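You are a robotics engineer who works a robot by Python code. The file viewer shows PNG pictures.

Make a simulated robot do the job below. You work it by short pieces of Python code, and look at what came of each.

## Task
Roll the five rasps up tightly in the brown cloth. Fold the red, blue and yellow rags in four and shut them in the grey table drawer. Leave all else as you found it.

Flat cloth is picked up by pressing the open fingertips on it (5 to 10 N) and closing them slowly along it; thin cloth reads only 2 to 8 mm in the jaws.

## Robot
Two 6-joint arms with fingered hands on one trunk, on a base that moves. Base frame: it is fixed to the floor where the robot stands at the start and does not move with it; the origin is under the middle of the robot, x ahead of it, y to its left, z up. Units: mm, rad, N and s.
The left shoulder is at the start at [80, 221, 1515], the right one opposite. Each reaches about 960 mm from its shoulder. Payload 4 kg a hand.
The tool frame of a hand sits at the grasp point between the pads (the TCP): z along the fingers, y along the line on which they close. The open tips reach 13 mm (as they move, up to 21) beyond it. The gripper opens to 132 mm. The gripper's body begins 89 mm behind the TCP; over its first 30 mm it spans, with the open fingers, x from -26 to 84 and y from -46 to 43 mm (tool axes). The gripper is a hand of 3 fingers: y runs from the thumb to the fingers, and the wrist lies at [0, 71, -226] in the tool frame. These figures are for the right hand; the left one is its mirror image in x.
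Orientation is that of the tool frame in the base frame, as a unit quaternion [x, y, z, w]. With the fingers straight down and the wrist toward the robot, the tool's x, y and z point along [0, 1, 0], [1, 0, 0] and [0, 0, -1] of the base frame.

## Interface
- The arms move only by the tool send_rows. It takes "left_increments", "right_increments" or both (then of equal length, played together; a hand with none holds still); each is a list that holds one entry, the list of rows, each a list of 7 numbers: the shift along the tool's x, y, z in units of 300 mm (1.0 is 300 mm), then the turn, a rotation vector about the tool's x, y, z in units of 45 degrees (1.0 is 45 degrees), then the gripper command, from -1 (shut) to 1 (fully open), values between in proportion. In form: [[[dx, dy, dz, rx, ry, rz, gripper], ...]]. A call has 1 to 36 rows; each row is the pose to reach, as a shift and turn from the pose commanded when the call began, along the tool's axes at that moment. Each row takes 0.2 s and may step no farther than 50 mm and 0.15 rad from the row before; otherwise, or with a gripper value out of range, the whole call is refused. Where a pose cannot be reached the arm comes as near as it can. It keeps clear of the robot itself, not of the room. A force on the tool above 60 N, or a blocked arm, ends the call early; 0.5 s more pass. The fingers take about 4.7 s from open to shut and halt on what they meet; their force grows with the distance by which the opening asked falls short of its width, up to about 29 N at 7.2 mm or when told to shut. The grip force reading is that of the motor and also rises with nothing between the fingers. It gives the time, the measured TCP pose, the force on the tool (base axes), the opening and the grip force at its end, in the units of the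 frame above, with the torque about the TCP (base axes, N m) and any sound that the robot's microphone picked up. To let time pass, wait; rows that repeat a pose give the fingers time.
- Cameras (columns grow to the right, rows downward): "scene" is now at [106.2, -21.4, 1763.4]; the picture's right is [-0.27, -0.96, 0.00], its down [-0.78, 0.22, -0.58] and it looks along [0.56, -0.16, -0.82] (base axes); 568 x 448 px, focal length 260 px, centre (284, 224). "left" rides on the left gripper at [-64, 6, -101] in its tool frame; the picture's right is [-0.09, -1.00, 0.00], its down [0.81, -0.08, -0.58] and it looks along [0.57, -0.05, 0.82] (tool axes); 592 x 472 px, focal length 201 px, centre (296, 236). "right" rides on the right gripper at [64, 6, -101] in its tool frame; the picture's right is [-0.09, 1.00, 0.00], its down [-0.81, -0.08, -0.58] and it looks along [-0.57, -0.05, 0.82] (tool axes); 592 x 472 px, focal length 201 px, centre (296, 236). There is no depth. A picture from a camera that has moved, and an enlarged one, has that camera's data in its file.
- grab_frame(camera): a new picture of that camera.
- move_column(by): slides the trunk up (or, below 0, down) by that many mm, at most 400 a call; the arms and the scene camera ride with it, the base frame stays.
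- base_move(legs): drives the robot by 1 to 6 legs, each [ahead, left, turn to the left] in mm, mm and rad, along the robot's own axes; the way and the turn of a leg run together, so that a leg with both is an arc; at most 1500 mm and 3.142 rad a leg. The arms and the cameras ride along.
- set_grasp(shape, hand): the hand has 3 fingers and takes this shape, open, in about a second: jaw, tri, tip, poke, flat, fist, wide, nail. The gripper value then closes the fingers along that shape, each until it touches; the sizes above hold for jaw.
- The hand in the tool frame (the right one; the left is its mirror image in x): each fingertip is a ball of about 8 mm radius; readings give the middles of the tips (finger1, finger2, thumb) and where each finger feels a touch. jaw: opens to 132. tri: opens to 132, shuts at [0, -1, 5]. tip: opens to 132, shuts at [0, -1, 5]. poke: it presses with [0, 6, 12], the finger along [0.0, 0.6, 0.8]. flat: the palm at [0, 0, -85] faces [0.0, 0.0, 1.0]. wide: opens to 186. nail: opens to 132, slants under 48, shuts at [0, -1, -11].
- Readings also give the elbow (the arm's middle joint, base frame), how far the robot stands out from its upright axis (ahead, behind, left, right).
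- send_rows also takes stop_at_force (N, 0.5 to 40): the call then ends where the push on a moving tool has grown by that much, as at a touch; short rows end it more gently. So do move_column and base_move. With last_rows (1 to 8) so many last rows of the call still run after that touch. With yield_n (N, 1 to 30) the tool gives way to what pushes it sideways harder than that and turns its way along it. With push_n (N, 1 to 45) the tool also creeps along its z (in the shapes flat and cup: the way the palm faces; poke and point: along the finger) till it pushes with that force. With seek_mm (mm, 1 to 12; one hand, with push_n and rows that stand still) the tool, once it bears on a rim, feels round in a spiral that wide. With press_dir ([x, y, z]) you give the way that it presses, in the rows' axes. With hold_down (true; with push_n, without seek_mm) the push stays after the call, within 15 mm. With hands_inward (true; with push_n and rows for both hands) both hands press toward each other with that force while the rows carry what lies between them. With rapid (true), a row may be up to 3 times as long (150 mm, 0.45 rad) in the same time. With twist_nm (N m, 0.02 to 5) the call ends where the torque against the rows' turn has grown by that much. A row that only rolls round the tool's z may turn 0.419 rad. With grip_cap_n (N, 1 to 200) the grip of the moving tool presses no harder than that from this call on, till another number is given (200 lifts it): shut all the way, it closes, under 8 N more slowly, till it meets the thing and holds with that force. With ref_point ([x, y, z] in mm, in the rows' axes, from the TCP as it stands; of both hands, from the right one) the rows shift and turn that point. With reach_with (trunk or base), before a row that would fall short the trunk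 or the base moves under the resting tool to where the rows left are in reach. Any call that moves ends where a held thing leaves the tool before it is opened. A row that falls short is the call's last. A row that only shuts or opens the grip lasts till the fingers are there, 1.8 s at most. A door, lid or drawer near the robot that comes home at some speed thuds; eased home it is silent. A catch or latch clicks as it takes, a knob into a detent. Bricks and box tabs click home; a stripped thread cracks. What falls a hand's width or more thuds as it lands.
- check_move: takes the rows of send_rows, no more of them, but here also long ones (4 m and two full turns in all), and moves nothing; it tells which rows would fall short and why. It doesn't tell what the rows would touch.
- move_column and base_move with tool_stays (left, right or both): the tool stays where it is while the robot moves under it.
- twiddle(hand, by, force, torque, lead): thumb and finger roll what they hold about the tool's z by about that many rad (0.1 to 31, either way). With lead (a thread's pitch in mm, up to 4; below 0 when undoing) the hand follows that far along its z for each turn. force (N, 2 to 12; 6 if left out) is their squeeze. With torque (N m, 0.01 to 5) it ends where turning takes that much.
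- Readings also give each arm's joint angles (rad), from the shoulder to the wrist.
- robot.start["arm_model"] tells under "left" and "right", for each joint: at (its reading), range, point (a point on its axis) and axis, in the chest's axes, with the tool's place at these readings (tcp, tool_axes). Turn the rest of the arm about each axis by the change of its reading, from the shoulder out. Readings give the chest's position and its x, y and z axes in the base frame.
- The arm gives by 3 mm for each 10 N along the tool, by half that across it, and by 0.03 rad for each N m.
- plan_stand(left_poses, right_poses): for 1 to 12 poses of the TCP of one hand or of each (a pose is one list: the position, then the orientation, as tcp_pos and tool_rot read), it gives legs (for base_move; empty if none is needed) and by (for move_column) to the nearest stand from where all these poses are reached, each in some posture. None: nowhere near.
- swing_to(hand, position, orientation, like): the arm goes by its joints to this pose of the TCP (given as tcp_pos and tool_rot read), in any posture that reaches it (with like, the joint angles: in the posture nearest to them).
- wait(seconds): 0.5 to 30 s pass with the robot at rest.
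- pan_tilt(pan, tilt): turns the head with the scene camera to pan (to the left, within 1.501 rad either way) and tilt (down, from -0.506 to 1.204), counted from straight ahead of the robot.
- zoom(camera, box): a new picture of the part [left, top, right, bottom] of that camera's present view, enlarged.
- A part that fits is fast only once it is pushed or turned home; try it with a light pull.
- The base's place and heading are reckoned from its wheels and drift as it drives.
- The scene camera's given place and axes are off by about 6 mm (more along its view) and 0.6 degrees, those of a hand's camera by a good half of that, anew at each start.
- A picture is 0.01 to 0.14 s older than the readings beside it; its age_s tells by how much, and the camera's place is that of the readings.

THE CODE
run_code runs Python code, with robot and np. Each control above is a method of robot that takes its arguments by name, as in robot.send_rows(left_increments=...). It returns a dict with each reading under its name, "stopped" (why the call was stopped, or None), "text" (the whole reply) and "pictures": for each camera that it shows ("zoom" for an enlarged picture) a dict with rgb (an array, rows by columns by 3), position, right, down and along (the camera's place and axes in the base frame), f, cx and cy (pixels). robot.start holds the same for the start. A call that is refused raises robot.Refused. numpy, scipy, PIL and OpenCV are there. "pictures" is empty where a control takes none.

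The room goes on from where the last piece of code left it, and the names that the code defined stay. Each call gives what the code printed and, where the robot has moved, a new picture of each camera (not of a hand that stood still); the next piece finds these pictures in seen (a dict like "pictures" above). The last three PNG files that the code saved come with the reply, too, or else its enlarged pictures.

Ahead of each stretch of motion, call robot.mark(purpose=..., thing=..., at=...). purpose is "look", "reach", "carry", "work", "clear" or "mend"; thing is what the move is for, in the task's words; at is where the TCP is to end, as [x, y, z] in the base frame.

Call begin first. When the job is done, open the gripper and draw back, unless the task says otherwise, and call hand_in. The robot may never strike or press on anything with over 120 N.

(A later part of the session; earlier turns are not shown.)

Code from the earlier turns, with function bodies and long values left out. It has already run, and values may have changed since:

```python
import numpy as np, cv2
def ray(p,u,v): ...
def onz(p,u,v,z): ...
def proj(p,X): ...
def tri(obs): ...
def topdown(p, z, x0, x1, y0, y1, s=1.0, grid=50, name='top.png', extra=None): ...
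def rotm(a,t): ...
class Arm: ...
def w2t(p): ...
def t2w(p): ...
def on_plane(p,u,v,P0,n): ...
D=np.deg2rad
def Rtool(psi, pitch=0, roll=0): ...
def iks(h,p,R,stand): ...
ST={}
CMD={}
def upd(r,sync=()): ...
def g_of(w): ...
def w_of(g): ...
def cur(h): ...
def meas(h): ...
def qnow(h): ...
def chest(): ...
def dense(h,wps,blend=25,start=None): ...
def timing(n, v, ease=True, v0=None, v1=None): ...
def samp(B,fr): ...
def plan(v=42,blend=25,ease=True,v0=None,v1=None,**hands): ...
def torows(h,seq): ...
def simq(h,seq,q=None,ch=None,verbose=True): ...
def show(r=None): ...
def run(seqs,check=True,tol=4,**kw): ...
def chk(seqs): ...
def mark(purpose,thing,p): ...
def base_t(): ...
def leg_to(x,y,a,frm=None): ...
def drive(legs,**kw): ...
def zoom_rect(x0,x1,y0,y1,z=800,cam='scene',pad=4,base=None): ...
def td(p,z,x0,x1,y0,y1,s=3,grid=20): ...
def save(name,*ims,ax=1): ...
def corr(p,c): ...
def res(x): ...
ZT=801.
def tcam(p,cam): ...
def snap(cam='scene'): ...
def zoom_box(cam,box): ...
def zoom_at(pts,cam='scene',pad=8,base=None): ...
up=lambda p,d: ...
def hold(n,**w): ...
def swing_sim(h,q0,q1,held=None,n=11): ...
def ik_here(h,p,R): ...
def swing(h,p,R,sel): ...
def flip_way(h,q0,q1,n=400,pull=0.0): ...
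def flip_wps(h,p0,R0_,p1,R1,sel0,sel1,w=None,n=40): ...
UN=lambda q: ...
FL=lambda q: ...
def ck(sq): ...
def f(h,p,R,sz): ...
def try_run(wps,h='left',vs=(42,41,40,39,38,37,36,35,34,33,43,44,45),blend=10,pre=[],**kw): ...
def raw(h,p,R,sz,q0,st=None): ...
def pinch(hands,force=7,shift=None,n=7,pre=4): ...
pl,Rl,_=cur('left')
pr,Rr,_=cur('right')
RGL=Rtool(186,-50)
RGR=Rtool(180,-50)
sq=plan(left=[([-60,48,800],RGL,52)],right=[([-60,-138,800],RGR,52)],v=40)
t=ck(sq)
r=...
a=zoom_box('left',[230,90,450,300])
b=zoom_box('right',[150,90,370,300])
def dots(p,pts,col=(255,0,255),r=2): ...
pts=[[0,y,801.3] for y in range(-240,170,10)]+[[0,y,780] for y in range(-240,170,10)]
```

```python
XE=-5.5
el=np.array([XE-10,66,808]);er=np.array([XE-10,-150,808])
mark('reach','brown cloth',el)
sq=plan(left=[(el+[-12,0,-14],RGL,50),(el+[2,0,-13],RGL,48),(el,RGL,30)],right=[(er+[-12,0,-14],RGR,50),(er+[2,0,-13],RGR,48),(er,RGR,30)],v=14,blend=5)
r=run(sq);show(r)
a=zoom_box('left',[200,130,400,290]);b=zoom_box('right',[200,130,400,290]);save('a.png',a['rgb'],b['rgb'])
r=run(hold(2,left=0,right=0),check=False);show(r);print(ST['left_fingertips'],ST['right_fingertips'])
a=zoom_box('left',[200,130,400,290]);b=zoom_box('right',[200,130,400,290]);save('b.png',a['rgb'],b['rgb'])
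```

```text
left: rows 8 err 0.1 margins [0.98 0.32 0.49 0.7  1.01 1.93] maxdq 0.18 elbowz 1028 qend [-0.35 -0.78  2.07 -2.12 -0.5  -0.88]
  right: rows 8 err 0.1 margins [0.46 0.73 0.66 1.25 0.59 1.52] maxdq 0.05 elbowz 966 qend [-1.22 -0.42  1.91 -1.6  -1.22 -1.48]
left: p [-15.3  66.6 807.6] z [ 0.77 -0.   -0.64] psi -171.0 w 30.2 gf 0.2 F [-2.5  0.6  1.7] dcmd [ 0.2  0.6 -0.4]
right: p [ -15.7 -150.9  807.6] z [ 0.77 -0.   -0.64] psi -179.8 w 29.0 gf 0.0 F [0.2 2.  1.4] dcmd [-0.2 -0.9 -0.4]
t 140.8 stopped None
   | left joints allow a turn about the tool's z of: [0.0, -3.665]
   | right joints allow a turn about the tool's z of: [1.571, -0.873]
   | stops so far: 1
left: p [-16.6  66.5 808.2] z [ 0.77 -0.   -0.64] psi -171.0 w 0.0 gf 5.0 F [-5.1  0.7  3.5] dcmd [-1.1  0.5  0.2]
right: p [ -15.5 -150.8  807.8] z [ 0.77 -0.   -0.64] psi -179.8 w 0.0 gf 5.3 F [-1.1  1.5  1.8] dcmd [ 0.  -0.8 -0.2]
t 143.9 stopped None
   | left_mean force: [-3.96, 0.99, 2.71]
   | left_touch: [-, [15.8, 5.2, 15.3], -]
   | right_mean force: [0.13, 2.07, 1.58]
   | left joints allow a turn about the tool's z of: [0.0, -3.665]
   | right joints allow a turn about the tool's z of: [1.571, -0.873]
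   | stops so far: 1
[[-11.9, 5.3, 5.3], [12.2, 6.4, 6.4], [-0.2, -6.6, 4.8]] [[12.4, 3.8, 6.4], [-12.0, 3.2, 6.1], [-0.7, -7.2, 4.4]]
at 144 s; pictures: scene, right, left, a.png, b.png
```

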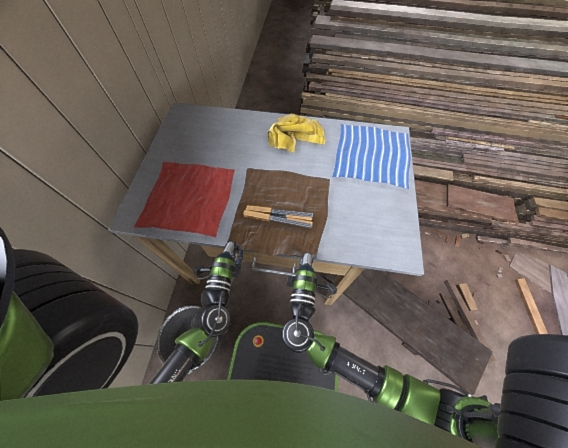

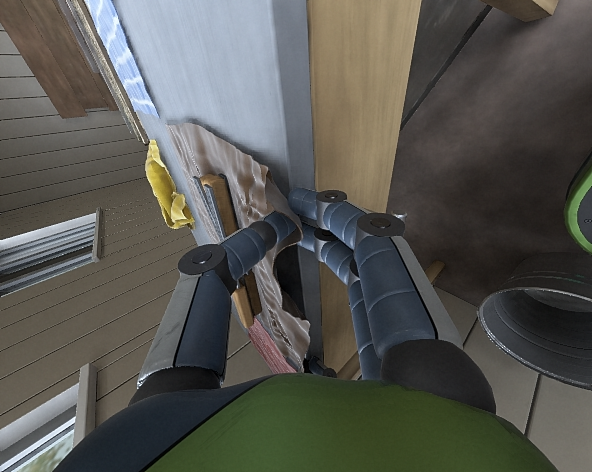

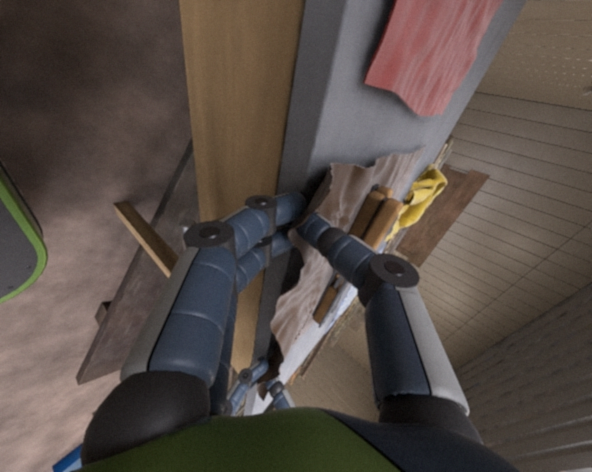

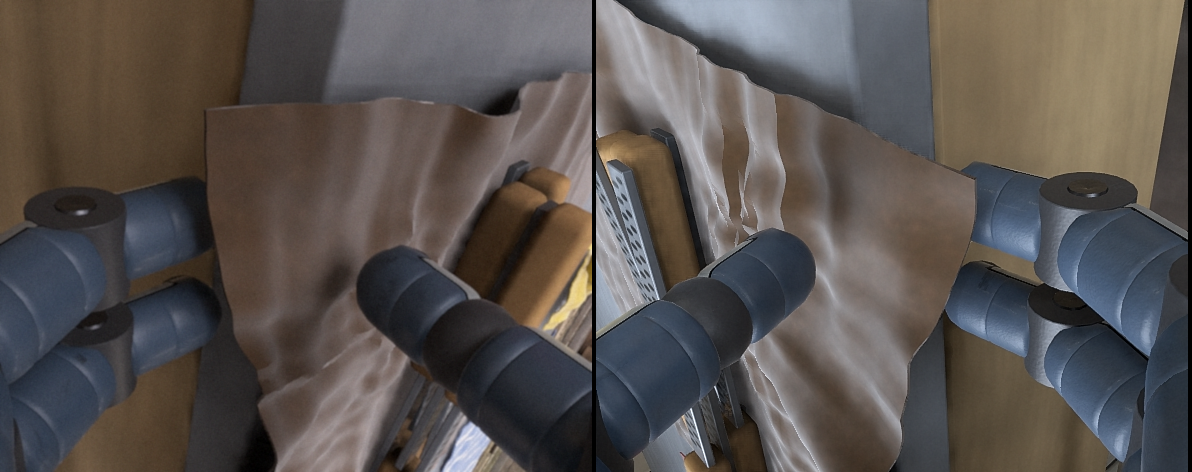

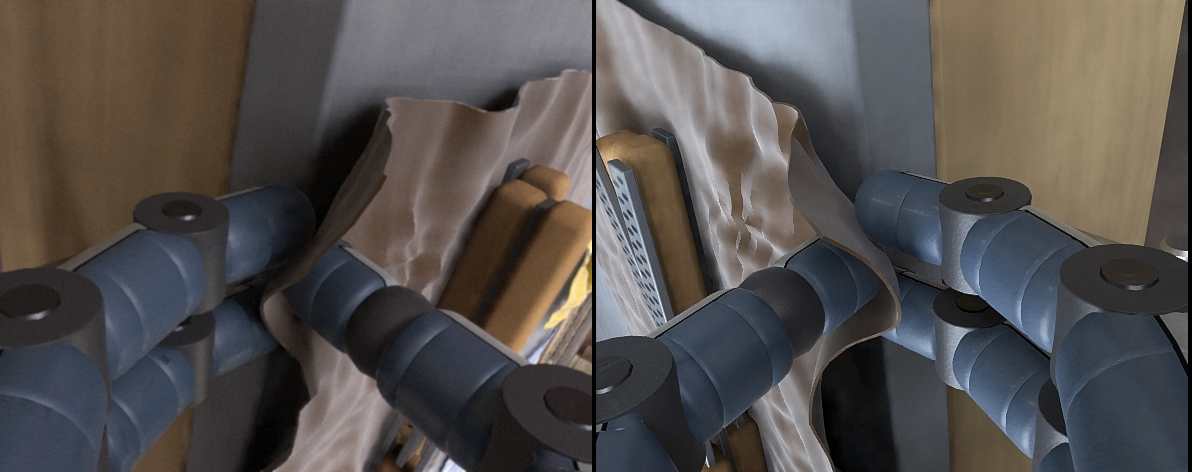

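```python
way=[(-3,835,-45),(25,872,-25),(85,893,0),(138,874,20),(163,842,30)]
n=len(way)
sq=plan(left=[([x,66-1.6*(i+1),z],Rtool(186+1.6*(i+1),pt)) for i,(x,z,pt) in enumerate(way)],right=[([x,-150-1.2*(i+1),z],Rtool(180,pt)) for i,(x,z,pt) in enumerate(way)],v=26,blend=20)
t=ck(sq);print(t)
assert 'every row' in t
mark('work','brown cloth',[163,58,842])
r=run(sq);show(r)
def look2(name='a.png',box=[150,90,450,330]):
    a=zoom_box('left',box);b=zoom_box('right',box);save(name,a['rgb'],b['rgb']);return a,b
a,b=look2()
S=snap();G=zoom_rect(40,330,-230,130,base=S);save('b.png',G['rgb'])
```

```text
every row is in reach
  left: rows 20 err 0.1 margins [1.54 0.37 0.16 0.87 0.25 0.08] maxdq 0.48 elbowz 947 qend [-0.09  0.43  1.46 -0.17 -1.74 -2.9 ]
  right: rows 20 err 0.1 margins [0.68 0.73 0.34 1.31 0.3  0.21] maxdq 0.15 elbowz 947 qend [-0.36  0.53  1.31 -0.06 -1.67 -2.79]
left: p [162.7  58.5 841.8] z [-0.5  -0.   -0.87] psi -164.4 w 0.0 gf 16.0 F [ 0.5 -1.8 -0.2] dcmd [-0.3  0.5 -0.2]
right: p [ 163.1 -156.2  841.2] z [-0.49 -0.   -0.87] psi -179.8 w 0.0 gf 15.8 F [-0.1 -0.8  0.3] dcmd [ 0.1 -0.2 -0.8]
t 149.2 stopped None
   | left joints allow a turn about the tool's z of: [0.0, -0.873]
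   | right joints allow a turn about the tool's z of: [1.047, -0.175]
   | stops so far: 1
at 149 s; pictures: scene, right, left, a.png, b.png
```

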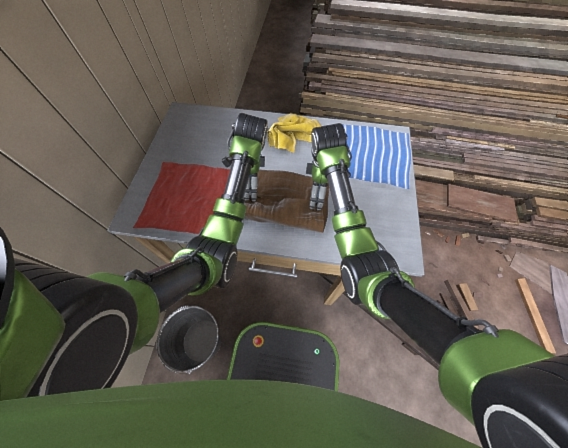

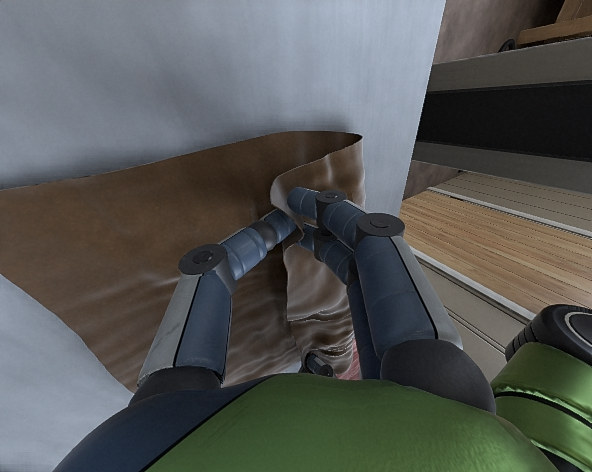

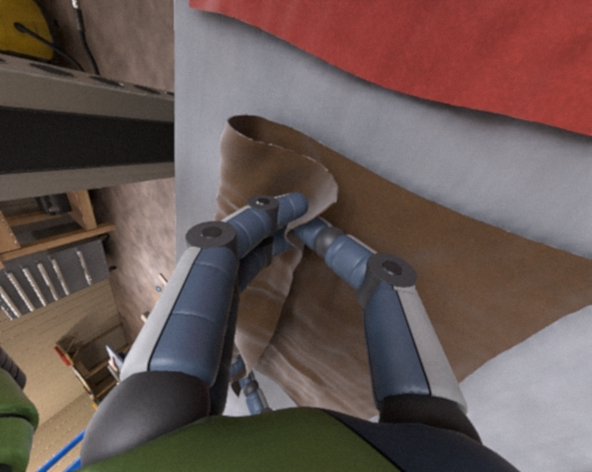

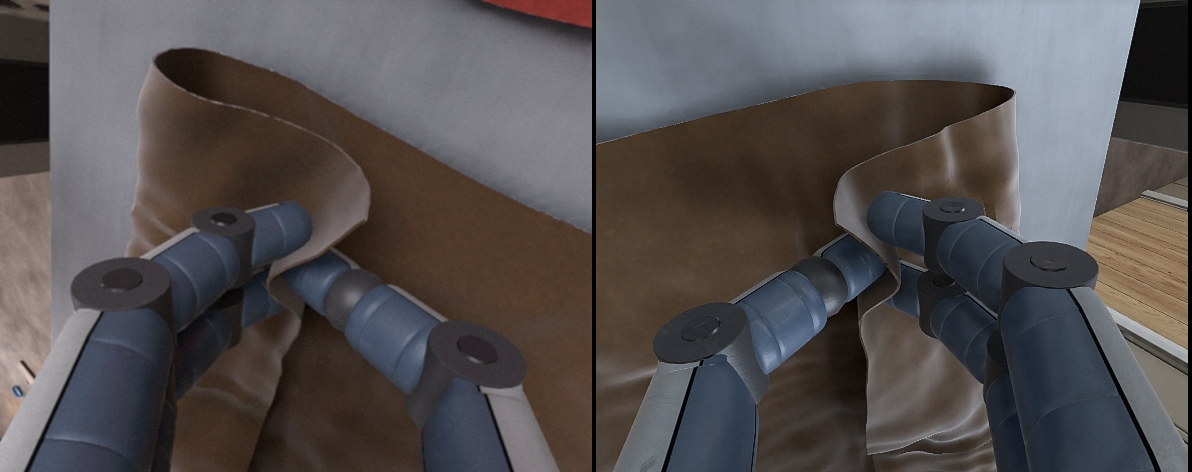

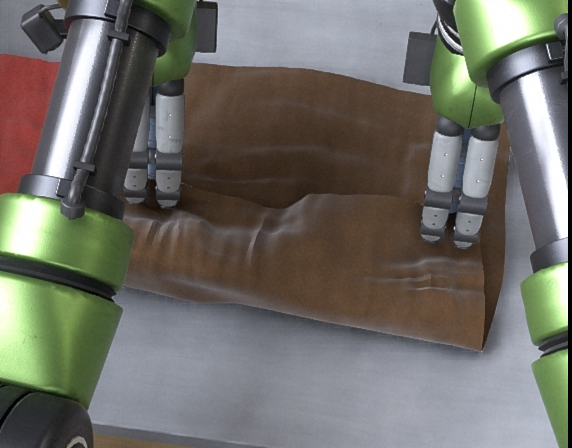

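```python
save('a.png',td(G,ZT+12,40,330,-230,130,s=2.5,grid=20))
print(onz(a,152,62,ZT+8),onz(b,1015-596,92,ZT+8))
print(tri([(b,1015-596,92),(G,483,350)]))
```

```text
[ 68.47  86.44 809.  ] [  82.22 -190.15  809.  ]
(array([  83.77, -192.04,  810.81]), [np.float64(1.4673282000079313), np.float64(1.467328200007912)])
at 149 s; pictures: a.png
```

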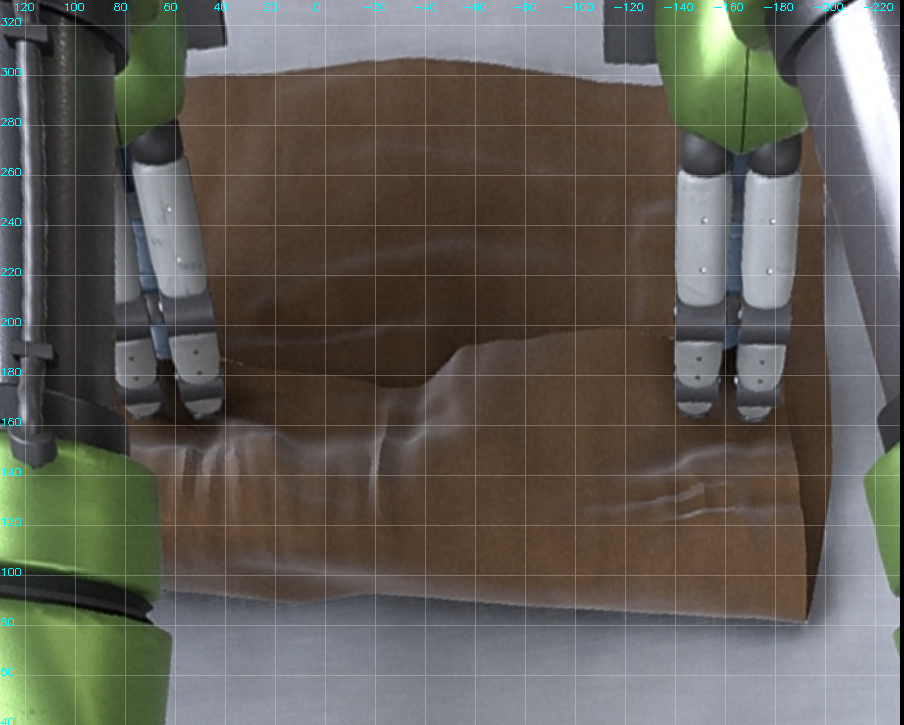

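```python
camR=dict(position=np.array([64,6,-101.]),right=np.array([-.094,.9956,0]),down=np.array([-.8143,-.0768,-.5754]),along=np.array([-.5729,-.0543,.8179]),f=201.4,cx=296,cy=236)
for nm,u,v,x in[('thumb w46',157,270,11),('finger1 PIP w46',433,226,23),('finger1 DIP w46',380,194,21),('thumb w62',147,275,11),('f PIP w62',446,229,23),('thumb w17',183,262,11),('f PIP w17',407,223,23),('thumb w0',201,256,11),('f w0',380,224,23)]:
    o,d=ray(camR,u,v);print(nm,o+d*(x-o[0])/d[0])
pl,Rl,_=cur('left');pr,Rr,_=cur('right')
mark('work','brown cloth',[171,58,828])
r=run(plan(left=[([172,58,828],Rl)],right=[([170,-156,828],Rr)],v=8));show(r)
r=run(hold(1,left=22,right=22),check=False)
mark('clear','brown cloth',[195,55,840])
r=run(plan(left=[([190,58,831],Rl,22),([198,55,848],Rtool(192,25),30)],right=[([190,-156,831],Rr,22),([198,-153,848],Rtool(180,25),30)],v=14,blend=6));show(r)
a,b=look2()
S=snap();G=zoom_rect(40,330,-230,130,base=S);save('b.png',td(G,ZT+12,40,330,-230,130,s=2.5,grid=20))
```

```text
thumb w46 [ 11.   -55.94 -41.82]
finger1 PIP w46 [ 23.    49.09 -42.81]
finger1 DIP w46 [21.   42.65 -9.82]
thumb w62 [ 11.   -58.6  -44.36]
f PIP w62 [ 23.    52.02 -45.1 ]
thumb w17 [ 11.   -46.79 -37.97]
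f PIP w17 [ 23.    41.79 -39.73]
thumb w0 [ 11.   -40.23 -34.84]
f w0 [ 23.    32.59 -39.01]
  left: rows 5 err 0.1 margins [1.78 1.58 1.1  2.69 0.26 0.11] maxdq 0.02 elbowz 997 qend [-0.09  0.44  1.41 -0.17 -1.7  -2.89]
  right: rows 5 err 0.1 margins [1.5  1.63 1.23 2.8  0.33 0.21] maxdq 0.02 elbowz 1016 qend [-0.36  0.53  1.27 -0.06 -1.63 -2.79]
left: p [171.9  58.4 828.2] z [-0.5  -0.   -0.87] psi -164.4 w 0.0 gf 16.0 F [ 0.5 -1.8  0.2] dcmd [-0.1  0.4  0.2]
right: p [ 169.9 -156.4  827.7] z [-0.5  -0.   -0.87] psi -179.8 w 0.0 gf 16.6 F [-0.4 -0.3 -0.2] dcmd [-0.1 -0.4 -0.3]
t 150.4 stopped None
   | left joints allow a turn about the tool's z of: [0.0, -1.047]
   | right joints allow a turn about the tool's z of: [1.222, -0.175]
   | stops so far: 1
  left: rows 7 err 0.1 margins [1.78 1.6  1.13 2.69 0.31 0.09] maxdq 0.03 elbowz 1002 qend [-0.09  0.47  1.44 -0.16 -1.66 -2.91]
  right: rows 7 err 0.1 margins [1.51 1.58 1.16 2.77 0.38 0.2 ] maxdq 0.04 elbowz 1021 qend [-0.36  0.56  1.28 -0.09 -1.6  -2.79]
left: p [197.3  55.1 847.5] z [-0.42 -0.   -0.91] psi -166.8 w 28.1 gf 0.1 F [ 0.7 -1.4 -0.5] dcmd [-0.7  0.1 -0.5]
right: p [ 197.7 -153.6  847.2] z [-0.42  0.   -0.91] psi -179.7 w 30.4 gf 0.0 F [ 0.3  0.2 -0.7] dcmd [-0.3 -0.6 -0.8]
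t 153.7 stopped None
   | left joints allow a turn about the tool's z of: [0.0, -1.047]
   | right joints allow a turn about the tool's z of: [1.222, -0.175]
   | stops so far: 1
at 154 s; pictures: scene, right, left, a.png, b.png
```

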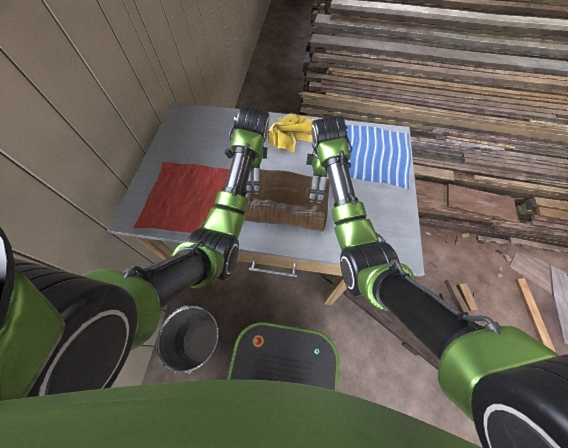

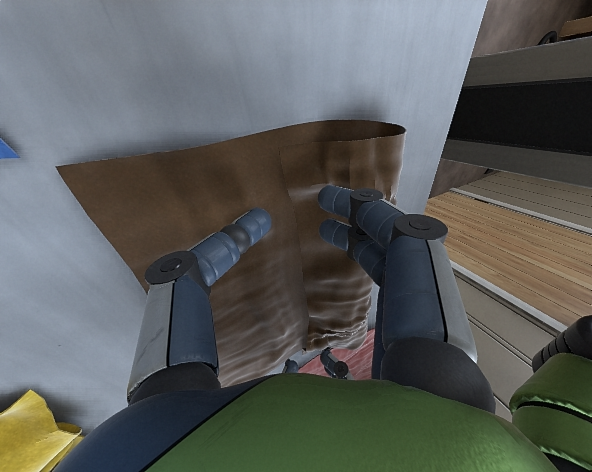

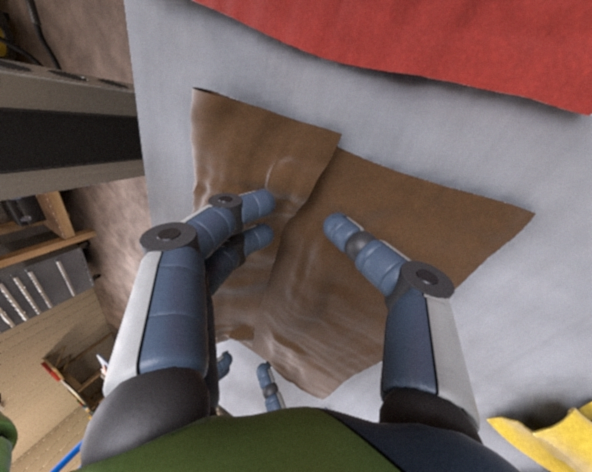

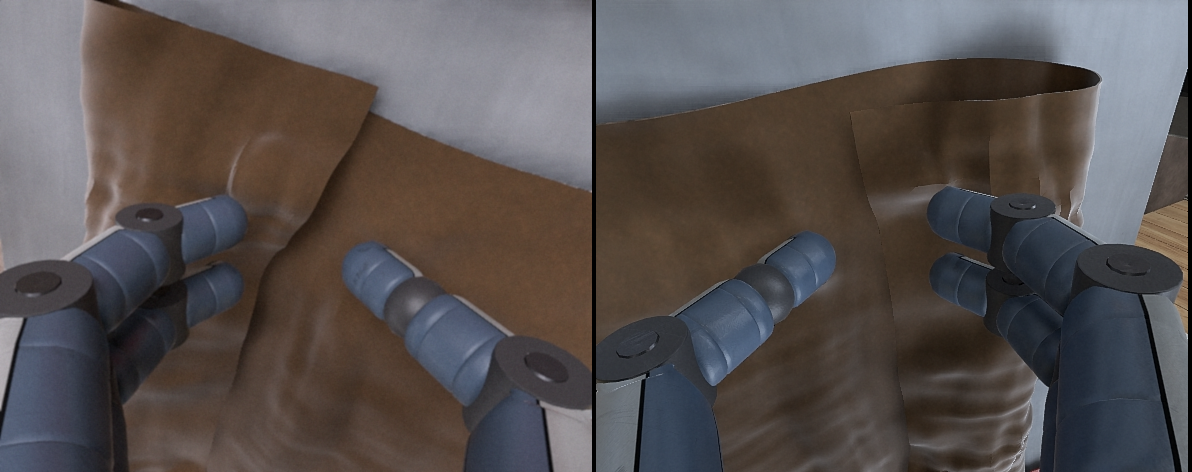

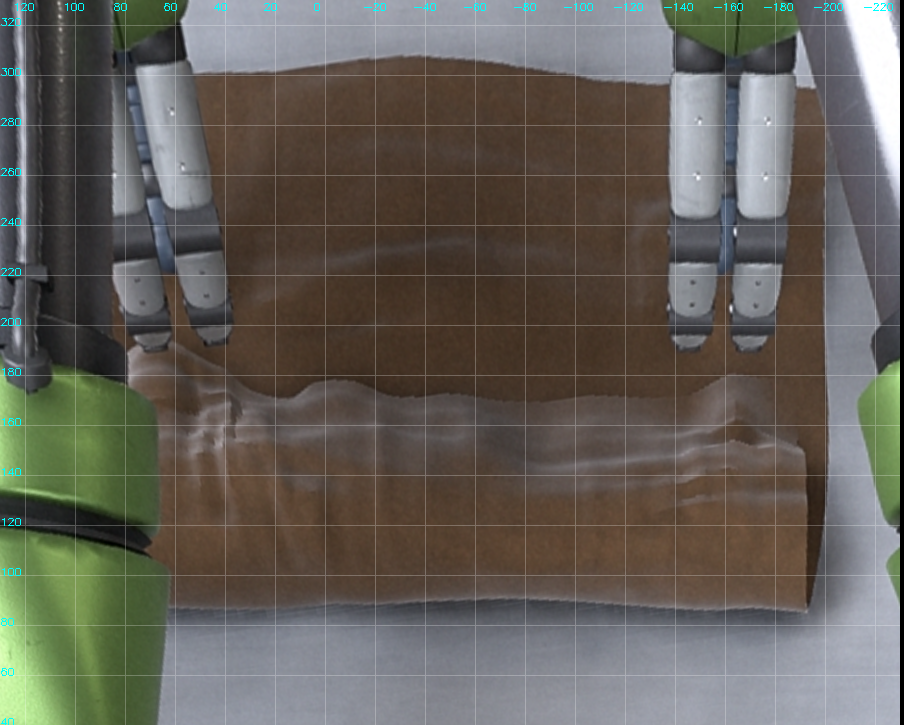

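```python
YL,YR=30,-118;PSL,PSR=192,178
bx,by,ba=base_t()
print([raw('left',[x,YL,z],Rtool(PSL,pt),1323,[-.3,0,2,-.3,-1.3,-2.8]) for x,z,pt in((122,820,-4),(150,838,55),(200,838,55),(150,825,-30))])
print([raw('right',[x,YR,z],Rtool(PSR,pt),1323,[-.3,0,2,-.3,-1.3,-2.8]) for x,z,pt in((122,820,-4),(150,838,55),(200,838,55),(150,825,-30))])
gl=np.array([123,YL,819.]);gr=np.array([123,YR,819.])
mark('reach','brown cloth',gl)
sq=plan(left=[([175,48,868],Rtool(PSL,15),60),(up(gl,45)+[5,0,0],Rtool(PSL,-3),84),(gl,Rtool(PSL,-3),84)],right=[([175,-140,868],Rtool(PSR,15),60),(up(gr,45)+[5,0,0],Rtool(PSR,-3),84),(gr,Rtool(PSR,-3),84)],v=18,blend=14)
t=ck(sq);print(t);assert 'every row' in t
r=run(sq);show(r)
a,b=look2('a.png')
r=run(hold(2,left=20,right=20),check=False,grip_cap_n=10);show(r);print(ST['left_fingertips'],ST['right_fingertips'])
a,b=look2('b.png')
S=snap();G=zoom_rect(40,330,-230,130,base=S);save('c.png',td(G,ZT+12,40,330,-230,130,s=2.5,grid=20))
```

```text
[([-0.19, -0.05, 2.0, -0.28, -1.24, -2.74], 0), ([-0.11, 0.67, 0.92, -0.11, -1.88, -2.91], 0), ([-0.1, 1.06, 0.18, -0.11, -1.52, -2.88], 1), ([-0.23, -0.23, 2.02, -0.58, -0.68, -2.43], 0)]
[([-0.62, 0.13, 1.79, -0.45, -1.3, -2.51], 0), ([-0.38, 0.91, 0.48, 0.08, -1.64, -2.74], 0), ([-0.36, 0.91, 0.53, 0.07, -1.7, -2.76], 46), ([-0.71, -0.02, 1.81, -0.91, -0.92, -2.16], 0)]
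every row is in reach
  left: rows 14 err 0.0 margins [1.67 1.12 0.51 2.58 0.34 0.09] maxdq 0.09 elbowz 947 qend [-0.2  -0.04  1.99 -0.28 -1.26 -2.74]
  right: rows 14 err 0.0 margins [1.26 1.29 0.71 2.43 0.4  0.22] maxdq 0.09 elbowz 957 qend [-0.6   0.13  1.79 -0.43 -1.31 -2.52]
left: p [123.   30.1 819. ] z [ 0.05 -0.   -1.  ] psi -168.0 w 83.3 gf 0.1 F [-0.2 -0.2  0.2] dcmd [-0.   0.1  0. ]
right: p [ 122.8 -117.9  818.5] z [ 0.05  0.   -1.  ] psi 178.2 w 83.2 gf 0.0 F [0.8 0.4 1. ] dcmd [-0.2  0.1 -0.5]
t 156.8 stopped None
   | left joints allow a turn about the tool's z of: [0.175, -1.396]
   | right joints allow a turn about the tool's z of: [0.873, -0.349]
   | stops so far: 1
left: p [122.6  30.1 818.9] z [ 0.05 -0.   -1.  ] psi -168.3 w 52.9 gf 10.3 F [-0.1  0.3  0.2] dcmd [-0.4  0.1 -0.1]
right: p [ 122.7 -118.1  820. ] z [ 0.05  0.   -1.  ] psi 178.3 w 39.4 gf 9.7 F [ 0.  -1.1  4. ] dcmd [-0.3 -0.1  1. ]
t 158.8 stopped None
   | left_mean force: [0.02, 0.1, 0.74]
   | left_touch: [-, -, [-1.1, -28.2, 3.8]]
   | right_mean force: [0.68, -0.09, 2.03]
   | right_touch: [-, [-12.3, 20.5, 6.2], [0.9, -20.9, 4.1]]
   | left joints allow a turn about the tool's z of: [0.175, -1.396]
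   | right joints allow a turn about the tool's z of: [0.873, -0.349]
   | stops so far: 1
[[-12.2, 33.2, 6.5], [12.2, 36.1, 4.8], [-0.3, -36.1, 3.7]] [[12.2, 26.4, 5.0], [-12.7, 28.2, 4.9], [0.0, -29.3, 4.2]]
at 159 s; pictures: scene, right, left, a.png, b.png, c.png
```

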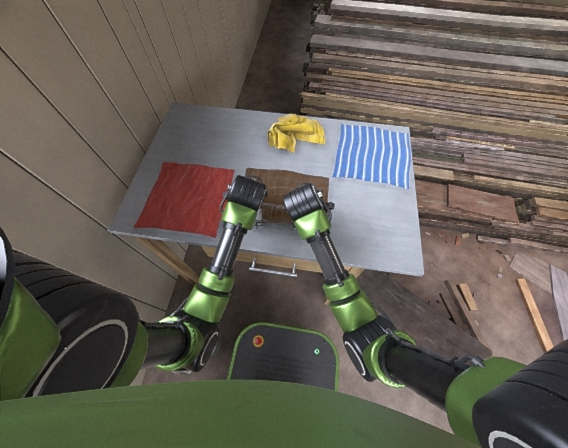

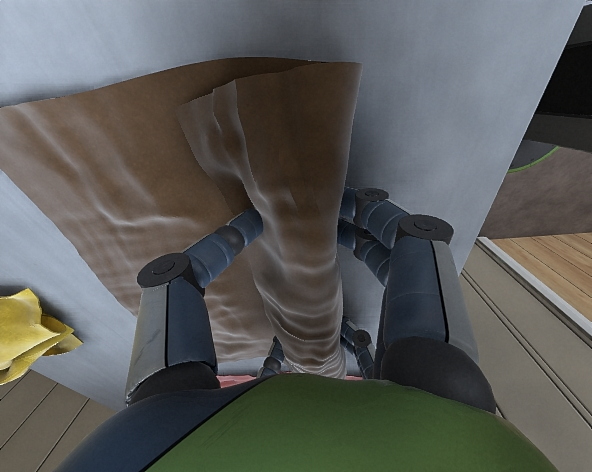

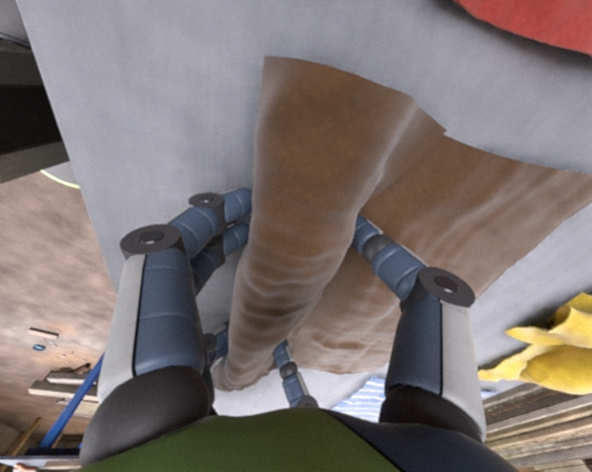

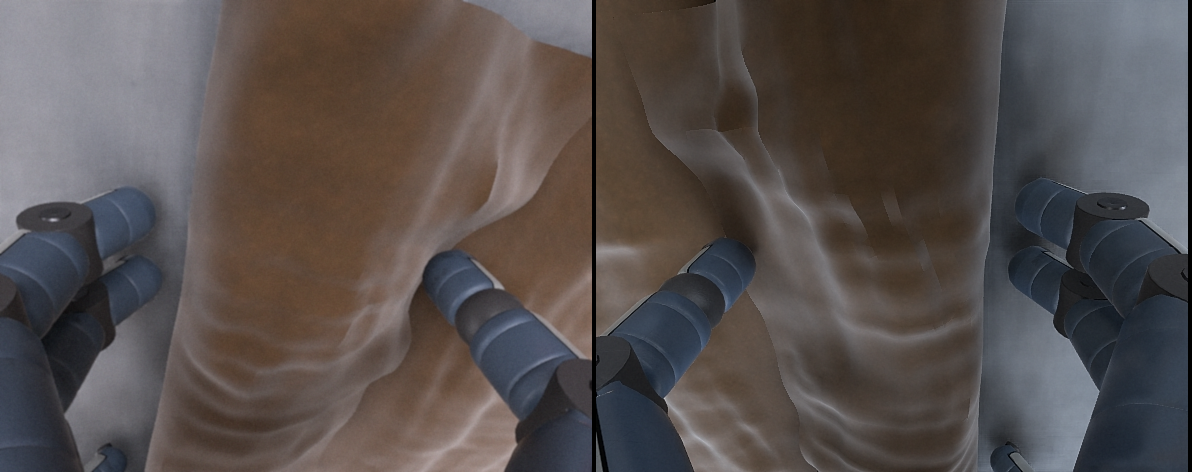

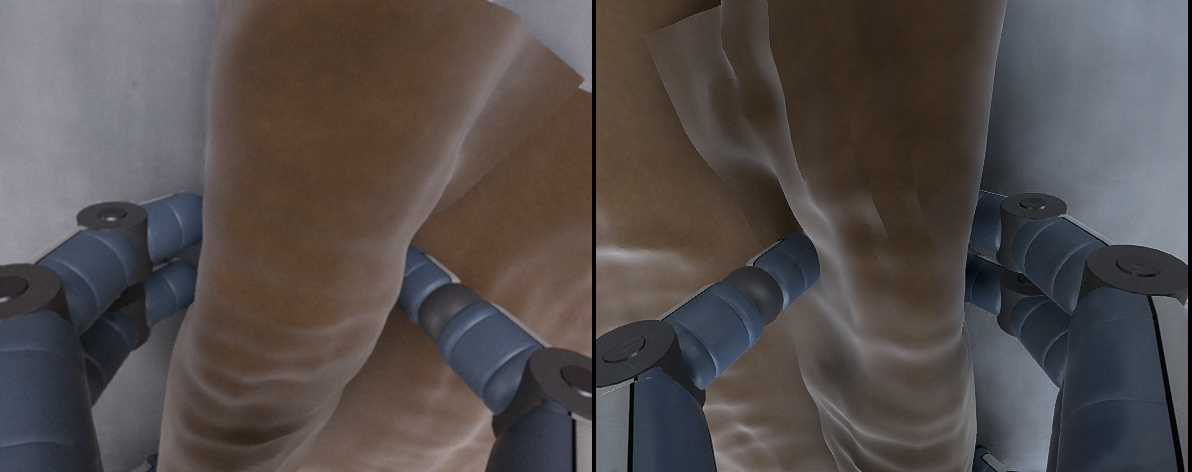

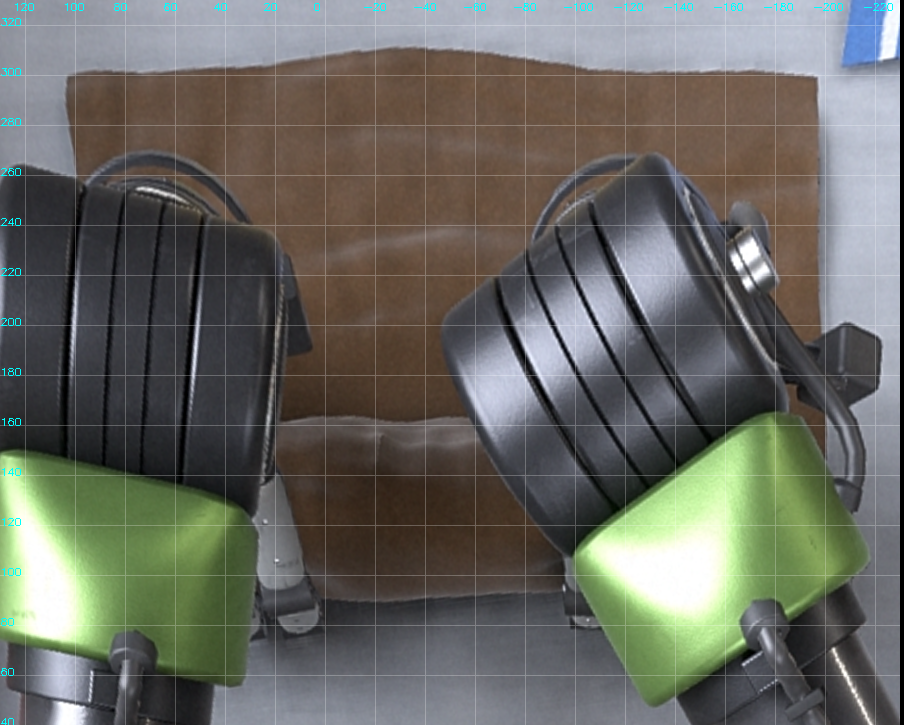

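```python
ZS=801.5
YH={'left':YL,'right':YR};PS={'left':PSL,'right':PSR}
def thumb_clear(th,w):
    c,s=np.cos(D(th)),np.sin(D(th));a=w/2+9
    return max(4*c+a*s+8,-12*c+(a+11)*s+9,-42*c+(48+.17*w)*s+12)
def finger_clear(th,w):
    c,s=np.cos(D(th)),np.sin(D(th));a=w/2+8
    return max(5.5*c-a*s+8,-10*c-(a+12)*s+10,-43*c-(42+.17*w)*s+12)
def turn_seq(h,th0,th1,x1,zfun,n,wcmd=20):
    p0=cur(h)[0];w=ST[h+'_grip_width'];out=[]
    for f_ in timing(100,100/n*1.25):
        th=th0+(th1-th0)*f_
        z=max(zfun(th,p0[2]),ZS+1.5+thumb_clear(th,w),ZS+.5+finger_clear(th,w))
        out.append((np.array([p0[0]+(x1-p0[0])*f_,YH[h],z]),Rtool(PS[h],th),wcmd))
    return out
def box_z(a,b,th0): return lambda th,z0: ZS+.5+b*np.cos(D(th-th0))+a*np.sin(D(th-th0))
sq={'left':turn_seq('left',-3,55,142,box_z(24,17.5,-3),12),'right':turn_seq('right',-3,55,142,box_z(20,17.5,-3),12)}
print(np.array([np.r_[a[0],b[0]] for a,b in zip(sq['left'],sq['right'])]))
t=ck(sq);print(t);assert 'every row' in t
mark('work','brown cloth',sq['left'][-1][0])
r=run(sq);show(r)
a,b=look2('b.png',[130,40,470,330])
S=snap();G=zoom_rect(40,330,-230,130,base=S);save('c.png',G['rgb'])
```

```text
[[ 123.79   30.    820.5   123.79 -118.    820.33]
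 [ 125.18   30.    822.16  125.18 -118.    821.7 ]
 [ 127.16   30.    824.34  127.16 -118.    823.47]
 [ 129.14   30.    826.28  129.14 -118.    825.  ]
 [ 131.11   30.    827.95  131.11 -118.    826.27]
 [ 133.09   30.    831.08  133.09 -118.    827.93]
 [ 135.07   30.    834.07  135.07 -118.    830.31]
 [ 137.05   30.    836.81  137.05 -118.    832.48]
 [ 139.03   30.    839.26  139.03 -118.    834.41]
 [ 140.52   30.    840.89  140.52 -118.    835.68]
 [ 141.51   30.    842.19  141.51 -118.    836.77]
 [ 142.     30.    843.17  142.   -118.    837.64]]
every row is in reach
  left: rows 12 err 0.0 margins [1.67 1.15 0.6  2.6  0.09 0.1 ] maxdq 0.14 elbowz 948 qend [-0.12  0.64  0.99 -0.11 -1.92 -2.9 ]
  right: rows 12 err 0.0 margins [1.28 1.31 0.57 2.46 0.26 0.27] maxdq 0.16 elbowz 960 qend [-0.38  0.84  0.61  0.08 -1.7  -2.73]
left: p [142.1  30.6 842.6] z [-0.82  0.   -0.57] psi -159.7 w 24.3 gf 9.8 F [ 1.4 -4.  -1.8] dcmd [ 0.1  0.6 -0.6]
right: p [ 142.9 -118.2  836.8] z [-0.82 -0.   -0.58] psi 176.9 w 32.8 gf 10.1 F [-0.3 -1.  -0.1] dcmd [ 0.9 -0.2 -0.8]
t 163.0 stopped None
   | left_touch: [-, -, [1.2, -14.5, 4.2]]
   | right_touch: [-, -, [5.0, -25.0, 13.8]]
   | left joints allow a turn about the tool's z of: [0.0, -0.524]
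   | right joints allow a turn about the tool's z of: [0.349, -0.349]
   | stops so far: 1
at 164 s; pictures: scene, right, left, b.png, c.png
```

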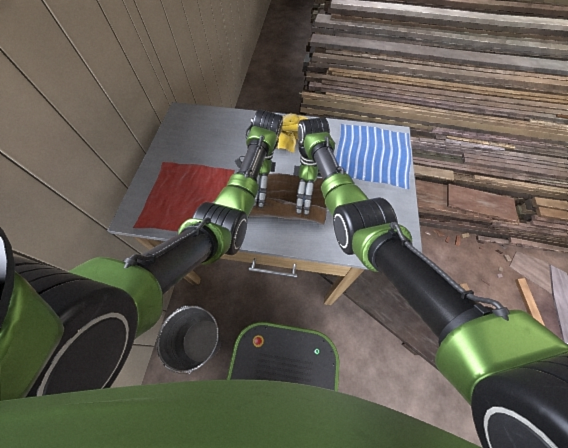

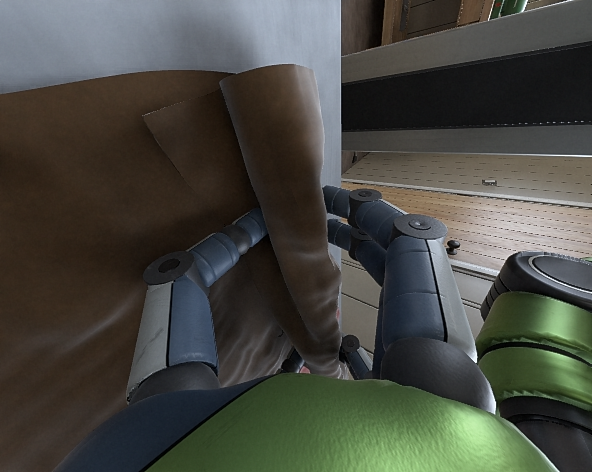

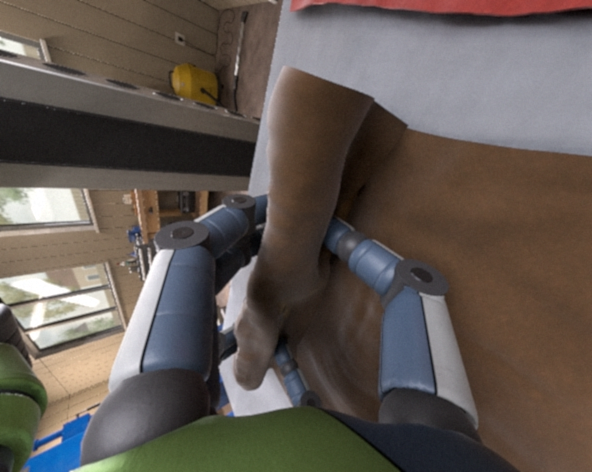

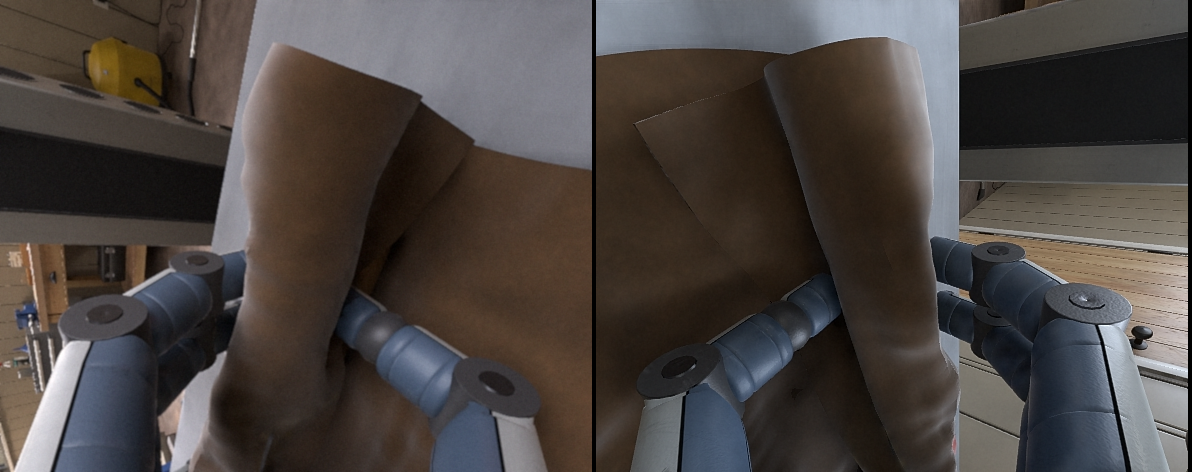

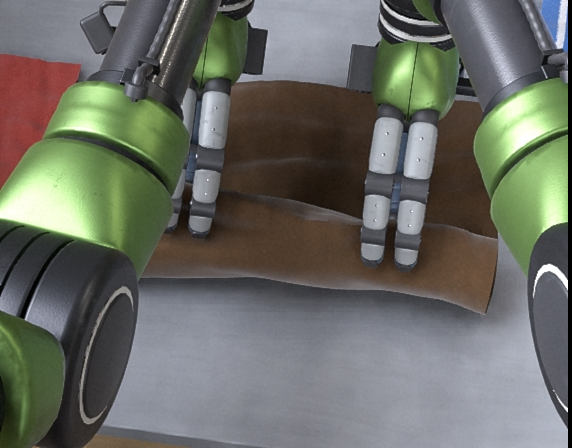

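```python
a2=zoom_box('left',[200,220,400,410]);b2=zoom_box('right',[220,220,420,400]);save('a.png',a2['rgb'],b2['rgb'])
save('b.png',td(G,ZT+25,60,330,-230,130,s=2.5,grid=20))
print(ST['left_fingertips'],ST['right_fingertips'],ST['left_ft_torque'],ST['right_ft_torque'])
```

```text
[[-12.2, 15.3, 3.1], [12.7, 18.1, 3.5], [0.6, -17.5, 2.3]] [[12.7, 22.2, 4.9], [-12.4, 24.2, 4.6], [-0.1, -23.7, 3.6]] [0.39, 0.12, -0.47] [0.21, 0.0, -0.14]
at 164 s; pictures: a.png, b.png
```

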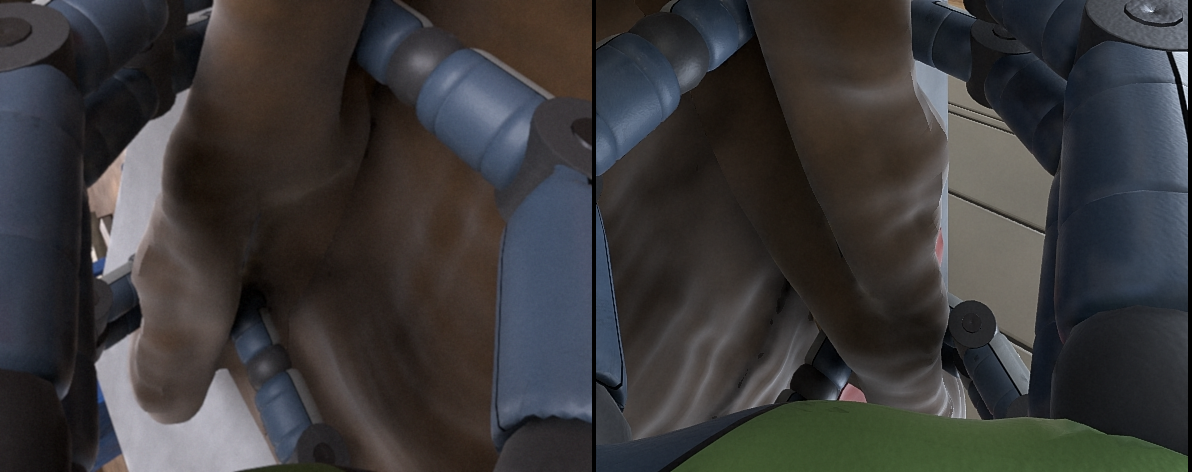

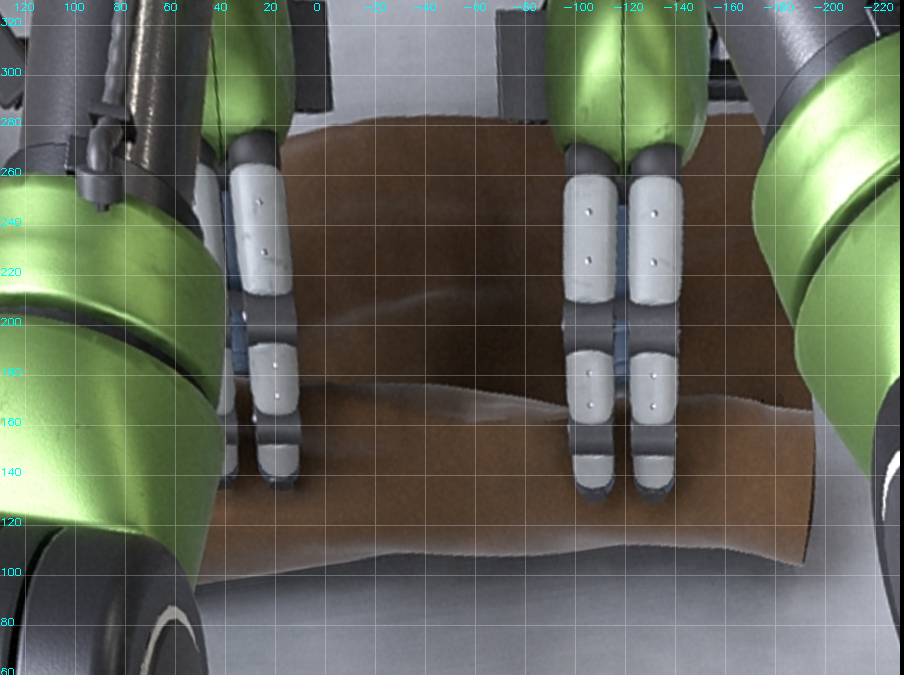

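```python
def tips_pose(h,th_xz,f_xz,y=None,psi=None):
    T=np.array(th_xz,float);F=np.array(f_xz,float);d=T-F;sep=np.linalg.norm(d)
    pit=np.degrees(np.arctan2(-d[1],d[0]));R=Rtool(PS[h] if psi is None else psi,pit)
    m=(T+F)/2;p=np.array([m[0],0,m[1]])-R@np.array([0,-.5,4.6]);p[1]=YH[h] if y is None else y
    return p,R,sep-17
def tips(h):
    p,R=meas(h);T=np.array(ST[h+'_fingertips'],float);return np.round([p+R@t for t in T],1)
pl,Rl,_=cur('left');pr,Rr,_=cur('right')
mark('work','brown cloth',up(pl,-12))
r=run(plan(left=[(up(pl,-12),Rl)],right=[(up(pr,-3.5),Rr)],v=6));show(r);print(tips('left'),tips('right'))
wp=[tips_pose('left',*t) for t in [((158,811.5),(128,853)),((185,812),(130,868)),((199,830),(108,864)),((190,846),(92,826))]]
CMD['left'][2]=g_of(ST['left_grip_width'])
sq=plan(left=wp,v=30,blend=12,v0=14)
t=ck(sq);print(t);assert 'every row' in t
mark('reach','brown cloth',wp[-1][0])
r=run(sq);show(r);print(tips('left'))
a,b=look2('b.png',[130,40,470,400])
S=snap();G=zoom_rect(40,330,-230,130,base=S);save('c.png',td(G,ZT+15,60,330,-230,130,s=2.5,grid=20))
```

```text
left: rows 5 err 0.0 margins [1.75 1.53 0.93 2.75 0.09 0.1 ] maxdq 0.02 elbowz 1044 qend [-0.12  0.64  0.97 -0.11 -1.89 -2.9 ]
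  right: rows 5 err 0.1 margins [1.48 1.33 0.59 2.78 0.29 0.27] maxdq 0.02 elbowz 1097 qend [-0.38  0.83  0.63  0.08 -1.71 -2.73]
left: p [144.2  30.1 835.3] z [-0.82  0.   -0.57] psi -160.0 w 21.4 gf 5.8 F [ 3.  -2.1 13.4] dcmd [2.2 0.1 4.1]
right: p [ 143.3 -119.1  835.2] z [-0.82 -0.   -0.58] psi 177.2 w 32.4 gf 10.2 F [-0.4 -2.7  6.8] dcmd [ 1.3 -1.1  1.1]
t 165.3 stopped None
   | left_touch: [-, [13.2, 27.0, -8.1], [5.2, -14.7, 9.3]]
   | right_touch: [-, -, [5.2, -22.9, 13.3]]
   | left joints allow a turn about the tool's z of: [0.0, -1.047]
   | right joints allow a turn about the tool's z of: [0.349, -0.349]
   | stops so far: 1
[[125.7  37.6 850.2]
 [126.6  13.7 849.5]
 [150.   32.2 824.7]] [[ 125.  -130.1  851.8]
 [ 123.6 -106.5  853.3]
 [ 153.8 -119.7  815.8]]
every row is in reach
  left: rows 15 err 0.0 margins [1.66 1.08 0.52 2.54 0.13 0.1 ] maxdq 0.13 elbowz 947 qend [-0.21 -0.07  2.05 -0.33 -1.14 -2.7 ]
left: p [139.1  30.1 840.4] z [ 0.2  -0.   -0.98] psi -167.8 w 83.9 gf 0.0 F [-0.4  0.1  0.8] dcmd [-0.5  0.1 -0. ]
right: p [ 142.8 -118.7  834.4] z [-0.82 -0.01 -0.58] psi 176.7 w 31.9 gf 10.0 F [ 0.7 -1.6  5. ] dcmd [ 0.8 -0.7  0.3]
t 169.1 stopped None
   | right_touch: [-, -, [5.0, -23.1, 12.8]]
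   | left joints allow a turn about the tool's z of: [0.175, -1.396]
   | stops so far: 1
[[ 91.4  31.7 824.6]
 [ 95.8   8.5 826.2]
 [187.8  40.6 845.3]]
at 169 s; pictures: scene, left, b.png, c.png
```

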